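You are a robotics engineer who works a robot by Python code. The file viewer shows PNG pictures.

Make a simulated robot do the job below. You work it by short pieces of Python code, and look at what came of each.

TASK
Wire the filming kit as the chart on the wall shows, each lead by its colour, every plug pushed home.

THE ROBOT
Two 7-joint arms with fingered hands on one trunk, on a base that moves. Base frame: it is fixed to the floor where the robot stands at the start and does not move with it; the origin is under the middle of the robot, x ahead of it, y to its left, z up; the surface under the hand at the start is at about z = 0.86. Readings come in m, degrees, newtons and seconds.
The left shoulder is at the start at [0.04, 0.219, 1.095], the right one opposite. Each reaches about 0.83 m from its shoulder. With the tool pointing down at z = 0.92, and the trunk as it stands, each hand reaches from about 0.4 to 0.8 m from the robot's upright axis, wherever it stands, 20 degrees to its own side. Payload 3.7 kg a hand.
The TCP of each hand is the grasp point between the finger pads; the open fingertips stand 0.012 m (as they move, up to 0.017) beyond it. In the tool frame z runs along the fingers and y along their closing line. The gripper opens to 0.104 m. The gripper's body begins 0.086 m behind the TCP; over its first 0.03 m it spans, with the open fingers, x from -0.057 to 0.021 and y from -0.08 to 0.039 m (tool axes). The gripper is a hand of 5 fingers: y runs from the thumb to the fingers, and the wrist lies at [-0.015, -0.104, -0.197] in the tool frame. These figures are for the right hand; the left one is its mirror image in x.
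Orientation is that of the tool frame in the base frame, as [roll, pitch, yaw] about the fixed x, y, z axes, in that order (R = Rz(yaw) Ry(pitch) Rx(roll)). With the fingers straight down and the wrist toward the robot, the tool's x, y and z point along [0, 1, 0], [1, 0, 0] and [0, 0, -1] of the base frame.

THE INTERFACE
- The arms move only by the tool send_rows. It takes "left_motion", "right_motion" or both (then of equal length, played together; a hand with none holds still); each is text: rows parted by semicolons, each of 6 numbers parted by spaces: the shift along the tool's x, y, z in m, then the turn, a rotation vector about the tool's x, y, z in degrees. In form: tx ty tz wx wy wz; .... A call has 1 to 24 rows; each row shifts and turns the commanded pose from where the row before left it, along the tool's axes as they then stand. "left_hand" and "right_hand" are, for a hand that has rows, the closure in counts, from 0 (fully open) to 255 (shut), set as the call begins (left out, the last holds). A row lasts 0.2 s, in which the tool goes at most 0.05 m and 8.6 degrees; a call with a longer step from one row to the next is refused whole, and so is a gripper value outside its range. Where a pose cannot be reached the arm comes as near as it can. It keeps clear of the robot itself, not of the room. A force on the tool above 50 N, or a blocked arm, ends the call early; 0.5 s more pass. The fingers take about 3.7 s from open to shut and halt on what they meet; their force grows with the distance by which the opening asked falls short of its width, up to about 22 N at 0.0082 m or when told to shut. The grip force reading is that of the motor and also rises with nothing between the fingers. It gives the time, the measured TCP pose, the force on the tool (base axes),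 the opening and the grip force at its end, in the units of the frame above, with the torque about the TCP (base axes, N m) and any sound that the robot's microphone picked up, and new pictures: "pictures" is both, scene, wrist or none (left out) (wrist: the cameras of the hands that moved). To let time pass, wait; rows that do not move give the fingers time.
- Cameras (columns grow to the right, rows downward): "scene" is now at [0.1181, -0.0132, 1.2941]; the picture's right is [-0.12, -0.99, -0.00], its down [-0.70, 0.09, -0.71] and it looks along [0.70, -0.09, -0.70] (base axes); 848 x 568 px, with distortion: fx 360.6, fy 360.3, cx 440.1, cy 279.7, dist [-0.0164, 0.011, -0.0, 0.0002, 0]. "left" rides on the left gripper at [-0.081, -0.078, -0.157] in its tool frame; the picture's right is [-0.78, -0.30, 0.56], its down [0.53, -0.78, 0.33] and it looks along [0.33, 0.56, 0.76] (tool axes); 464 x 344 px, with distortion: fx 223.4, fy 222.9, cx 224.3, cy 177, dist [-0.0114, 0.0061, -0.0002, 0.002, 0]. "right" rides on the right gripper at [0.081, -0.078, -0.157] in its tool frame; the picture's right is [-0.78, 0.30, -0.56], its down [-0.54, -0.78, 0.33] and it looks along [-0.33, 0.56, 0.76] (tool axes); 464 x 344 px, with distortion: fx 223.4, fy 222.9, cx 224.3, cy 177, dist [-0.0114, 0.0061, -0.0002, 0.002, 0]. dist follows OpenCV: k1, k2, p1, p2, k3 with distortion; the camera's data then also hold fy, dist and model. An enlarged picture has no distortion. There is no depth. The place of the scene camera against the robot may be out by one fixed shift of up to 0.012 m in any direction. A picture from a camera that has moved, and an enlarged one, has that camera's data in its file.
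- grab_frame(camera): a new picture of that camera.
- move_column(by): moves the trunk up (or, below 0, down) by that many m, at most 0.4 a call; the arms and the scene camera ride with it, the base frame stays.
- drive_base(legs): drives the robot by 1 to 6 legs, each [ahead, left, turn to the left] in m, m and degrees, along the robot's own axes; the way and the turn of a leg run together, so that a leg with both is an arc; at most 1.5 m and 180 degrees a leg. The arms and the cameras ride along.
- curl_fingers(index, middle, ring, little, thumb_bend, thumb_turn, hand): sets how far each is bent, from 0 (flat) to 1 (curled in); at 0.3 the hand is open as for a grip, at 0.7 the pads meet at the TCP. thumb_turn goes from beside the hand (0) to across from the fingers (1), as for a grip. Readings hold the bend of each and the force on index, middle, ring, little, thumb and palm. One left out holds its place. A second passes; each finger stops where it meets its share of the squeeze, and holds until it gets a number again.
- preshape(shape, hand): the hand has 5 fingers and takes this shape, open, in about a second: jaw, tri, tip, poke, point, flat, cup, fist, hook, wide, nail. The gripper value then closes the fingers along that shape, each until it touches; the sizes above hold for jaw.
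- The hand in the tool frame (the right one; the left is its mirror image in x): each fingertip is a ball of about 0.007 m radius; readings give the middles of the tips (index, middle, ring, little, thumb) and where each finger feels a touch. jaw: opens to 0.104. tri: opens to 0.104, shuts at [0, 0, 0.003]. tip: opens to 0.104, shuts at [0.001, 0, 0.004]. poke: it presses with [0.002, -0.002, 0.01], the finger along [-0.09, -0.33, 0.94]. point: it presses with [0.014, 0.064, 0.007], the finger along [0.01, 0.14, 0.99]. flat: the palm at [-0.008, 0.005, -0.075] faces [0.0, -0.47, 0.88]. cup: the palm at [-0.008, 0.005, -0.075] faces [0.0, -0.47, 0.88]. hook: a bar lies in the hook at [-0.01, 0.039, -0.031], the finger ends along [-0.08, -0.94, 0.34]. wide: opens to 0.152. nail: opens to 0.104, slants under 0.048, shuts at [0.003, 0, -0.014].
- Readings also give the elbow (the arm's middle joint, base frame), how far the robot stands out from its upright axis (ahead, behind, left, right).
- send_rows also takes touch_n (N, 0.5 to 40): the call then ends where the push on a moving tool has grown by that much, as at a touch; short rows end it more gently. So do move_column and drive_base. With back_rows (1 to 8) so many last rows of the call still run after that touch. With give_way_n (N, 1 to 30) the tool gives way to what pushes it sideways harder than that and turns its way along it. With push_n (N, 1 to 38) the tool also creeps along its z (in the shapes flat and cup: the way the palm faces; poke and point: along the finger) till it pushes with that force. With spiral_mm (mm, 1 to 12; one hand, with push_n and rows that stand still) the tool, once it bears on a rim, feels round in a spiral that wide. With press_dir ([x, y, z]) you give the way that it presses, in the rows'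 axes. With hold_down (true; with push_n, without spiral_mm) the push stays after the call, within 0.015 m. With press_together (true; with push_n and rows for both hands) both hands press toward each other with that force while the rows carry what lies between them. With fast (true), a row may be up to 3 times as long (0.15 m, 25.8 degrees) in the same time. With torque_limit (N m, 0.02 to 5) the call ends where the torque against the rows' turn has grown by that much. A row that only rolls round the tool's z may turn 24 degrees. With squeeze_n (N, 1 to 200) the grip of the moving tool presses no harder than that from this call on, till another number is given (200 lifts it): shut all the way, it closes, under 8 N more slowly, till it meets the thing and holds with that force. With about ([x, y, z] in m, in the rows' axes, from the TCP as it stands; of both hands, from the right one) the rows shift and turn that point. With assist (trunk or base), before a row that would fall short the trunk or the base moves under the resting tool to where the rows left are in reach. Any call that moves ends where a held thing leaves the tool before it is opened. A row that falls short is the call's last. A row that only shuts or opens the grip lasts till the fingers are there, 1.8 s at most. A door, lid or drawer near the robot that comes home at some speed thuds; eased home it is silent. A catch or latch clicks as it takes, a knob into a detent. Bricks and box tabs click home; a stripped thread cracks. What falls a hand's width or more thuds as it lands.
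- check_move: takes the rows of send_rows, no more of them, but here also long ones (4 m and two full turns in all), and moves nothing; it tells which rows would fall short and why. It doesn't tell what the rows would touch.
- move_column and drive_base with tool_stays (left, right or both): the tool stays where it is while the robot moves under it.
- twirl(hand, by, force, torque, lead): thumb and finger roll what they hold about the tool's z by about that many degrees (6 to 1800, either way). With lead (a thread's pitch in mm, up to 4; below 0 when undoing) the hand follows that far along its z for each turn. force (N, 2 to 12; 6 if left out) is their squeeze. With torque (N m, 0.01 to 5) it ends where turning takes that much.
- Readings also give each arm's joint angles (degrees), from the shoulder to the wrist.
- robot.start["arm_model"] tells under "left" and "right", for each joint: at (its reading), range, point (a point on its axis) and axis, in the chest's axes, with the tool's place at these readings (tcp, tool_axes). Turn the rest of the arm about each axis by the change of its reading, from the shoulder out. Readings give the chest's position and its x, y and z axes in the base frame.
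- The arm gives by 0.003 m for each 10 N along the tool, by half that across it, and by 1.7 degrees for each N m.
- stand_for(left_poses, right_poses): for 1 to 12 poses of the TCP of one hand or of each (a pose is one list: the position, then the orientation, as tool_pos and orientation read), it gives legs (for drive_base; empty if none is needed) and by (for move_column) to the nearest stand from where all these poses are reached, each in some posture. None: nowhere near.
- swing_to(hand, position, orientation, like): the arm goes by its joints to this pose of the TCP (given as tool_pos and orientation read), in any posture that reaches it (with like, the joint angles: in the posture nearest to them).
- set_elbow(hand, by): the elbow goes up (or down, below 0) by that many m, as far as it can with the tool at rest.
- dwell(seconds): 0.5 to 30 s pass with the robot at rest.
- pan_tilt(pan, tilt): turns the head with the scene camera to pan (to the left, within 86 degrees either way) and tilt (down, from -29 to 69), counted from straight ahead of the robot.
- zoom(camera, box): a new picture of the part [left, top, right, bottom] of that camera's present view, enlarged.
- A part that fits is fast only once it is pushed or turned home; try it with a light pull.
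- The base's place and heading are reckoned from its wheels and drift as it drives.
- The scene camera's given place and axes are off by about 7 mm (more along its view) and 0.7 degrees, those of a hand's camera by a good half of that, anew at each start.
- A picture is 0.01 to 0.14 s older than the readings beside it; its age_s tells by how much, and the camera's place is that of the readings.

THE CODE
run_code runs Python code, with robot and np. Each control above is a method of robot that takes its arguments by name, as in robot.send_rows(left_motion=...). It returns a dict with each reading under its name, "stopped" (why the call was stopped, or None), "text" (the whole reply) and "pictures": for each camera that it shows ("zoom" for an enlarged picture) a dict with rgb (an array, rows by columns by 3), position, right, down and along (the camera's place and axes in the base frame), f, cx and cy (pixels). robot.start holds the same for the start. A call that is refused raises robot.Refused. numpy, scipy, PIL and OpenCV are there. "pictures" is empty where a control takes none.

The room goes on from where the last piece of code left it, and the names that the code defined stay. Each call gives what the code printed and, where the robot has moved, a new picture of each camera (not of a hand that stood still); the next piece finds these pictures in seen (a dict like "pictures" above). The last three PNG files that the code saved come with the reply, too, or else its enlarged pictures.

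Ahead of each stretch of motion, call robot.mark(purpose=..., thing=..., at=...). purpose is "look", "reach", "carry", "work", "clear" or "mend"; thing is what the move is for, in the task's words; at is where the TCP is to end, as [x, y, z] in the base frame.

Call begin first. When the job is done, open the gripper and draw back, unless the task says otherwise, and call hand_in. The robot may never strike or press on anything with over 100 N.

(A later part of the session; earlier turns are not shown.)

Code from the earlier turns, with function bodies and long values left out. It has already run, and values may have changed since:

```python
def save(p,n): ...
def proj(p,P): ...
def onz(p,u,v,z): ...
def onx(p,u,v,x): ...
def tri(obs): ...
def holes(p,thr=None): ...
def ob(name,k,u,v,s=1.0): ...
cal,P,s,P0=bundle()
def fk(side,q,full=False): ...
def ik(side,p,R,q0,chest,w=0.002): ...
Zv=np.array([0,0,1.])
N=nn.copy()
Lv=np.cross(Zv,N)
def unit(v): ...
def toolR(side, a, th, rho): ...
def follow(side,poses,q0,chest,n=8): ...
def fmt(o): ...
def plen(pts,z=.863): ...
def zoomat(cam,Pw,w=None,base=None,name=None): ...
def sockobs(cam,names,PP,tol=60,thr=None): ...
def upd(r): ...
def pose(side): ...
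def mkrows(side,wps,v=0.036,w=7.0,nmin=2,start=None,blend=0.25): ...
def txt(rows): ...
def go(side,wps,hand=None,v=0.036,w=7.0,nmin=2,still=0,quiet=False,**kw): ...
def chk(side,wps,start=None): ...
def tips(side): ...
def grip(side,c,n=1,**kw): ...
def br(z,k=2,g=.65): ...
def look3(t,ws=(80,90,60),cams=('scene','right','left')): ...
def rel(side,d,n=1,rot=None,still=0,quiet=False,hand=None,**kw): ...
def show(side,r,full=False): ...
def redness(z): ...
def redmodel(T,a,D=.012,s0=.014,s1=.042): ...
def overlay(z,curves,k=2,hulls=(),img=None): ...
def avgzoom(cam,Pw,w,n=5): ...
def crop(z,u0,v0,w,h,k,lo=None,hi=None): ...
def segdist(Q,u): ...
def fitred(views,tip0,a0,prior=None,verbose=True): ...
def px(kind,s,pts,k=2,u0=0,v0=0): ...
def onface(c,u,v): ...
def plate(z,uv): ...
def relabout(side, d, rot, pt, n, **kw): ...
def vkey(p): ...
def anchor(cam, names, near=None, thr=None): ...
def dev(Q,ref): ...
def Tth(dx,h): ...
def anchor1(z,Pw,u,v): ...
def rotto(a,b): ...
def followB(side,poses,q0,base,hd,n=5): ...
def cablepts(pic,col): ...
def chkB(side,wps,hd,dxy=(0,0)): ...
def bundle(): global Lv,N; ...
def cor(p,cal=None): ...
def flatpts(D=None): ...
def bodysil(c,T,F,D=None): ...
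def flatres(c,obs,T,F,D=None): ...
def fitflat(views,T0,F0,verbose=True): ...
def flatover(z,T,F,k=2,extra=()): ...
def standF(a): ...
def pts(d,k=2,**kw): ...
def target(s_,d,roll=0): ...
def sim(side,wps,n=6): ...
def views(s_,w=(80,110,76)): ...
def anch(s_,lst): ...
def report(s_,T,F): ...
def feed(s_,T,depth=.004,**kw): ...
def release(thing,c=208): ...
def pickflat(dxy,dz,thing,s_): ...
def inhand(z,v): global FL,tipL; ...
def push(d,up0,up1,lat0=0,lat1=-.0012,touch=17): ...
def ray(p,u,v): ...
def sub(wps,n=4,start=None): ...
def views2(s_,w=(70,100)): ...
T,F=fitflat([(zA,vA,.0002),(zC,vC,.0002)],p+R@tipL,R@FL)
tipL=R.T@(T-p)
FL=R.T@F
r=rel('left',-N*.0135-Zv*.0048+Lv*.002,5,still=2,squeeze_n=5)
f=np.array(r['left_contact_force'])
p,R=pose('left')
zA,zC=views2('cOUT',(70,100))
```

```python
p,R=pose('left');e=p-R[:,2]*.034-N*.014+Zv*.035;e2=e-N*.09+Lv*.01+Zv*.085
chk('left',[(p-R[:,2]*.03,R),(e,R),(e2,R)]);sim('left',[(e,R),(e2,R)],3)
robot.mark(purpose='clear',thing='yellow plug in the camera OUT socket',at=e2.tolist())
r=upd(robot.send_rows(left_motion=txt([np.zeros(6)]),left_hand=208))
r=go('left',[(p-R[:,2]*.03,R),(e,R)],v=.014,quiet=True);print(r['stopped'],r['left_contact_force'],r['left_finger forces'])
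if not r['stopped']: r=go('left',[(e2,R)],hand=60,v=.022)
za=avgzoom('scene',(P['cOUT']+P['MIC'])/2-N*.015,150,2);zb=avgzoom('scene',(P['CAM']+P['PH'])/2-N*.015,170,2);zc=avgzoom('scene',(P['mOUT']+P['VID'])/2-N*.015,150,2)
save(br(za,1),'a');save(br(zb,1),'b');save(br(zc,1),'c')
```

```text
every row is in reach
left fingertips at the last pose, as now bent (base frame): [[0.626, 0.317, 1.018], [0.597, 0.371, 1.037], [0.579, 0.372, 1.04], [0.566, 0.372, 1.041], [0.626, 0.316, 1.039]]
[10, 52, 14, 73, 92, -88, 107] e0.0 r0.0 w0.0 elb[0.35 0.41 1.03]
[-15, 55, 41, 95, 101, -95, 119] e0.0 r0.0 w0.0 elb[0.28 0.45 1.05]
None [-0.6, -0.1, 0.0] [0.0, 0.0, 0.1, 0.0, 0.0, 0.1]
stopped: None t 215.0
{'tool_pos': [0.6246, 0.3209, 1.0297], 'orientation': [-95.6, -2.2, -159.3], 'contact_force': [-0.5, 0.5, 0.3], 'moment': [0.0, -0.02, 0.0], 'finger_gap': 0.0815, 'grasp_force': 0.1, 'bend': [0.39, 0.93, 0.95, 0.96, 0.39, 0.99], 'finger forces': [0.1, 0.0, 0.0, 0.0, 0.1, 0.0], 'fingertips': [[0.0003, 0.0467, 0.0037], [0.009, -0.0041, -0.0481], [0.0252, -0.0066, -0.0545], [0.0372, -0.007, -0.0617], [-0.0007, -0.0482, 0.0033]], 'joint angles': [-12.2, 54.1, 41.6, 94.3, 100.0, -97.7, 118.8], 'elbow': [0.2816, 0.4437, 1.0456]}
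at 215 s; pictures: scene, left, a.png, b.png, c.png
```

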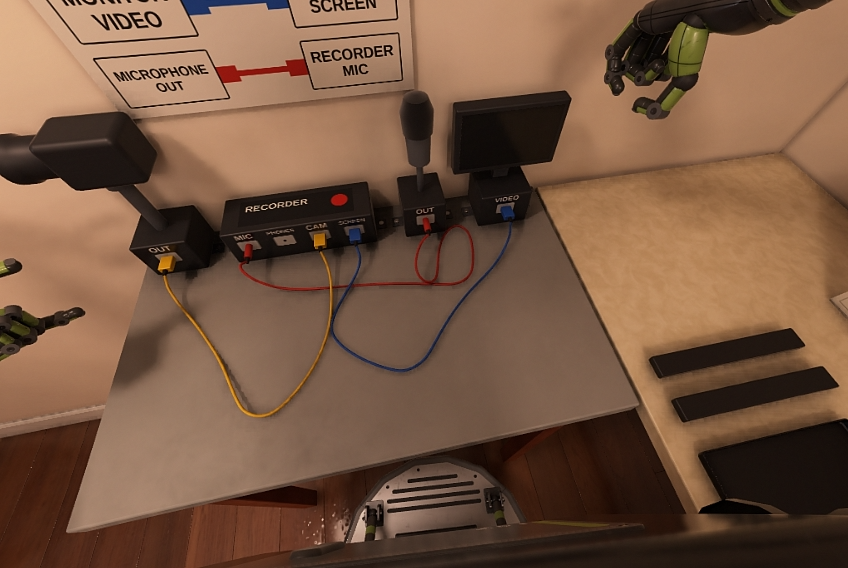

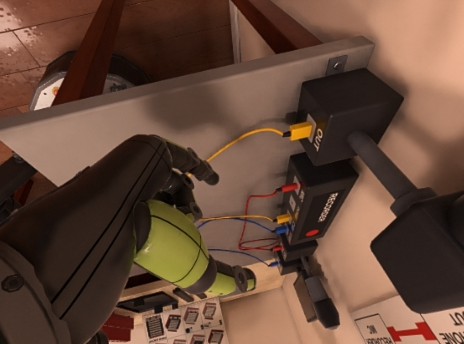

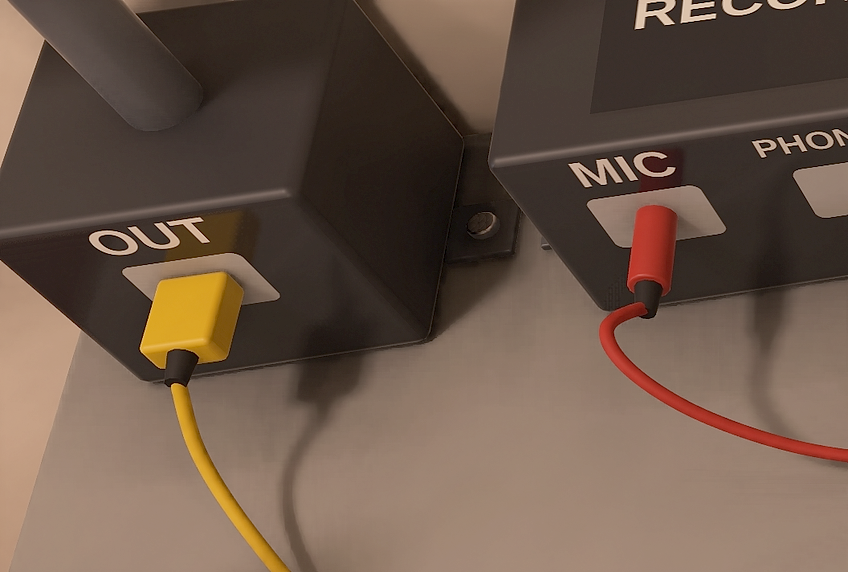

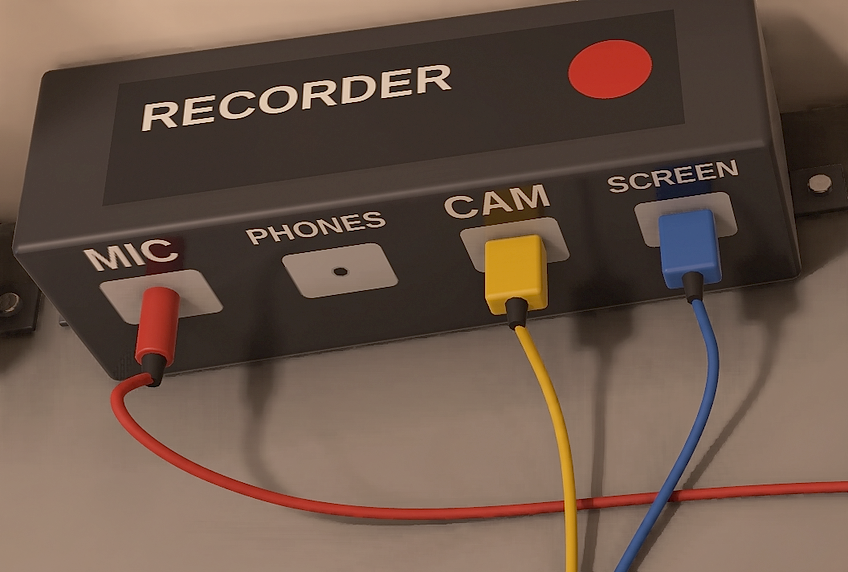

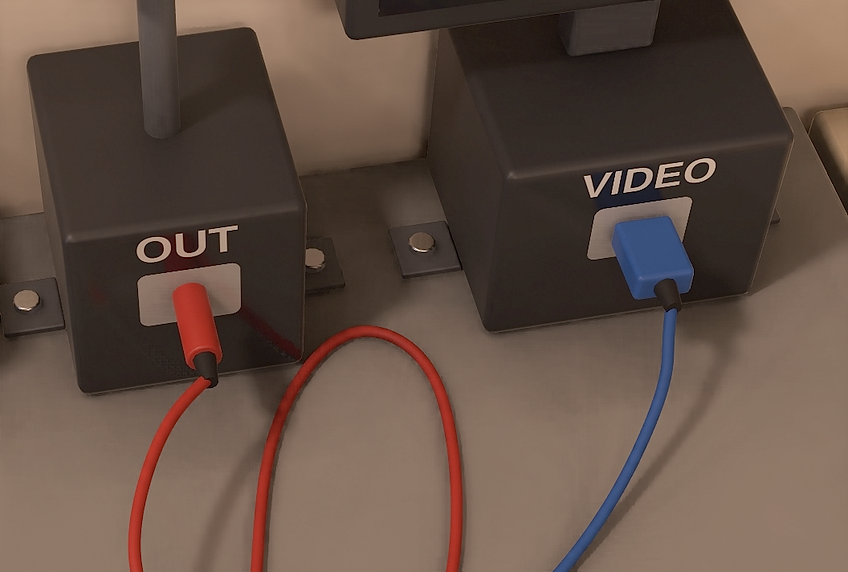

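```python
za=avgzoom('left',(P['cOUT']*.6+P['MIC']*.4)-N*.012,130,4);zb=avgzoom('left',P['SCR']-N*.012,100,4);zc=avgzoom('right',(P['mOUT']+P['VID'])/2-N*.012,170,4)
save(br(za),'a');save(br(zb),'b');save(br(zc),'c')
```

```text
at 215 s; pictures: a.png, b.png, c.png
```

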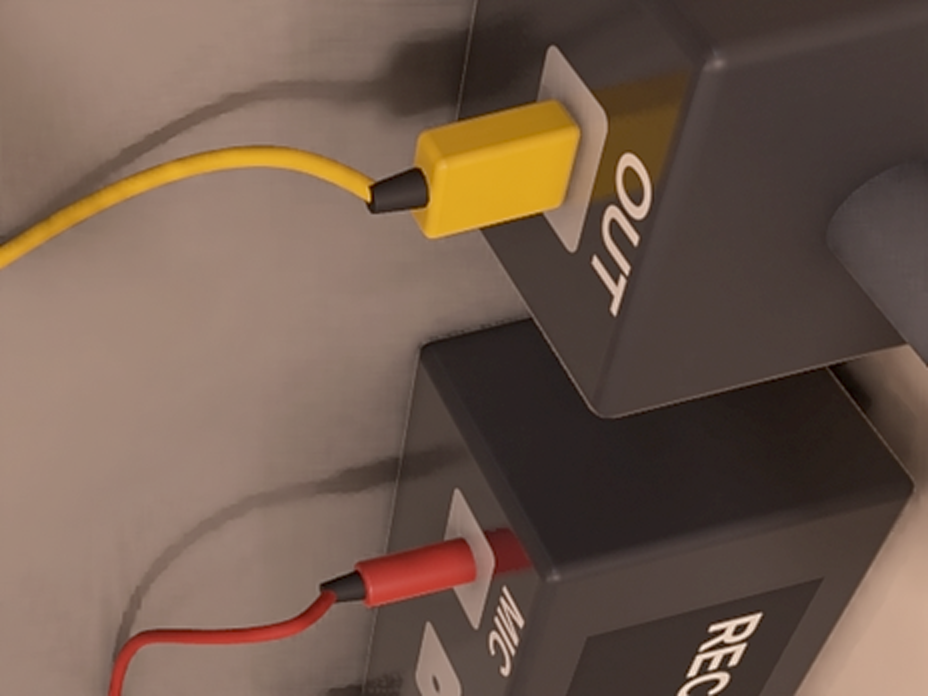

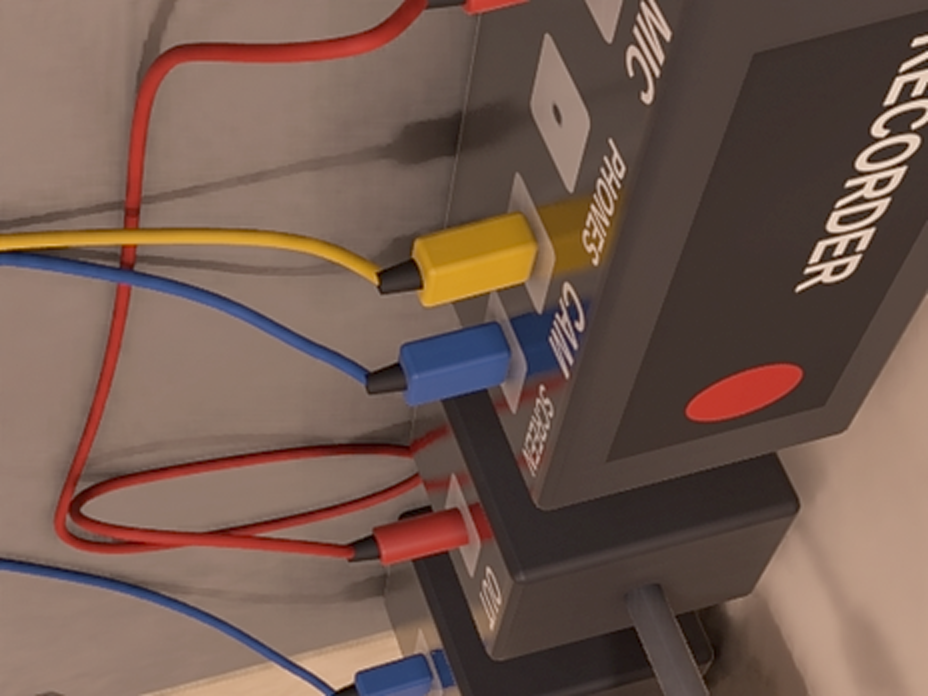

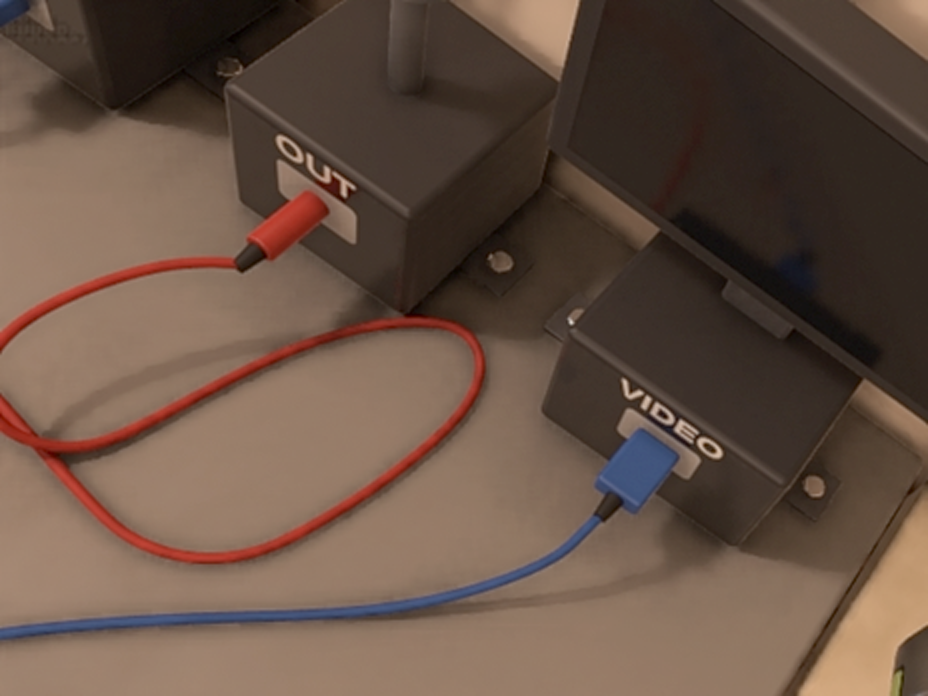

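Request:
hand_in()

```text
Handed in.
```

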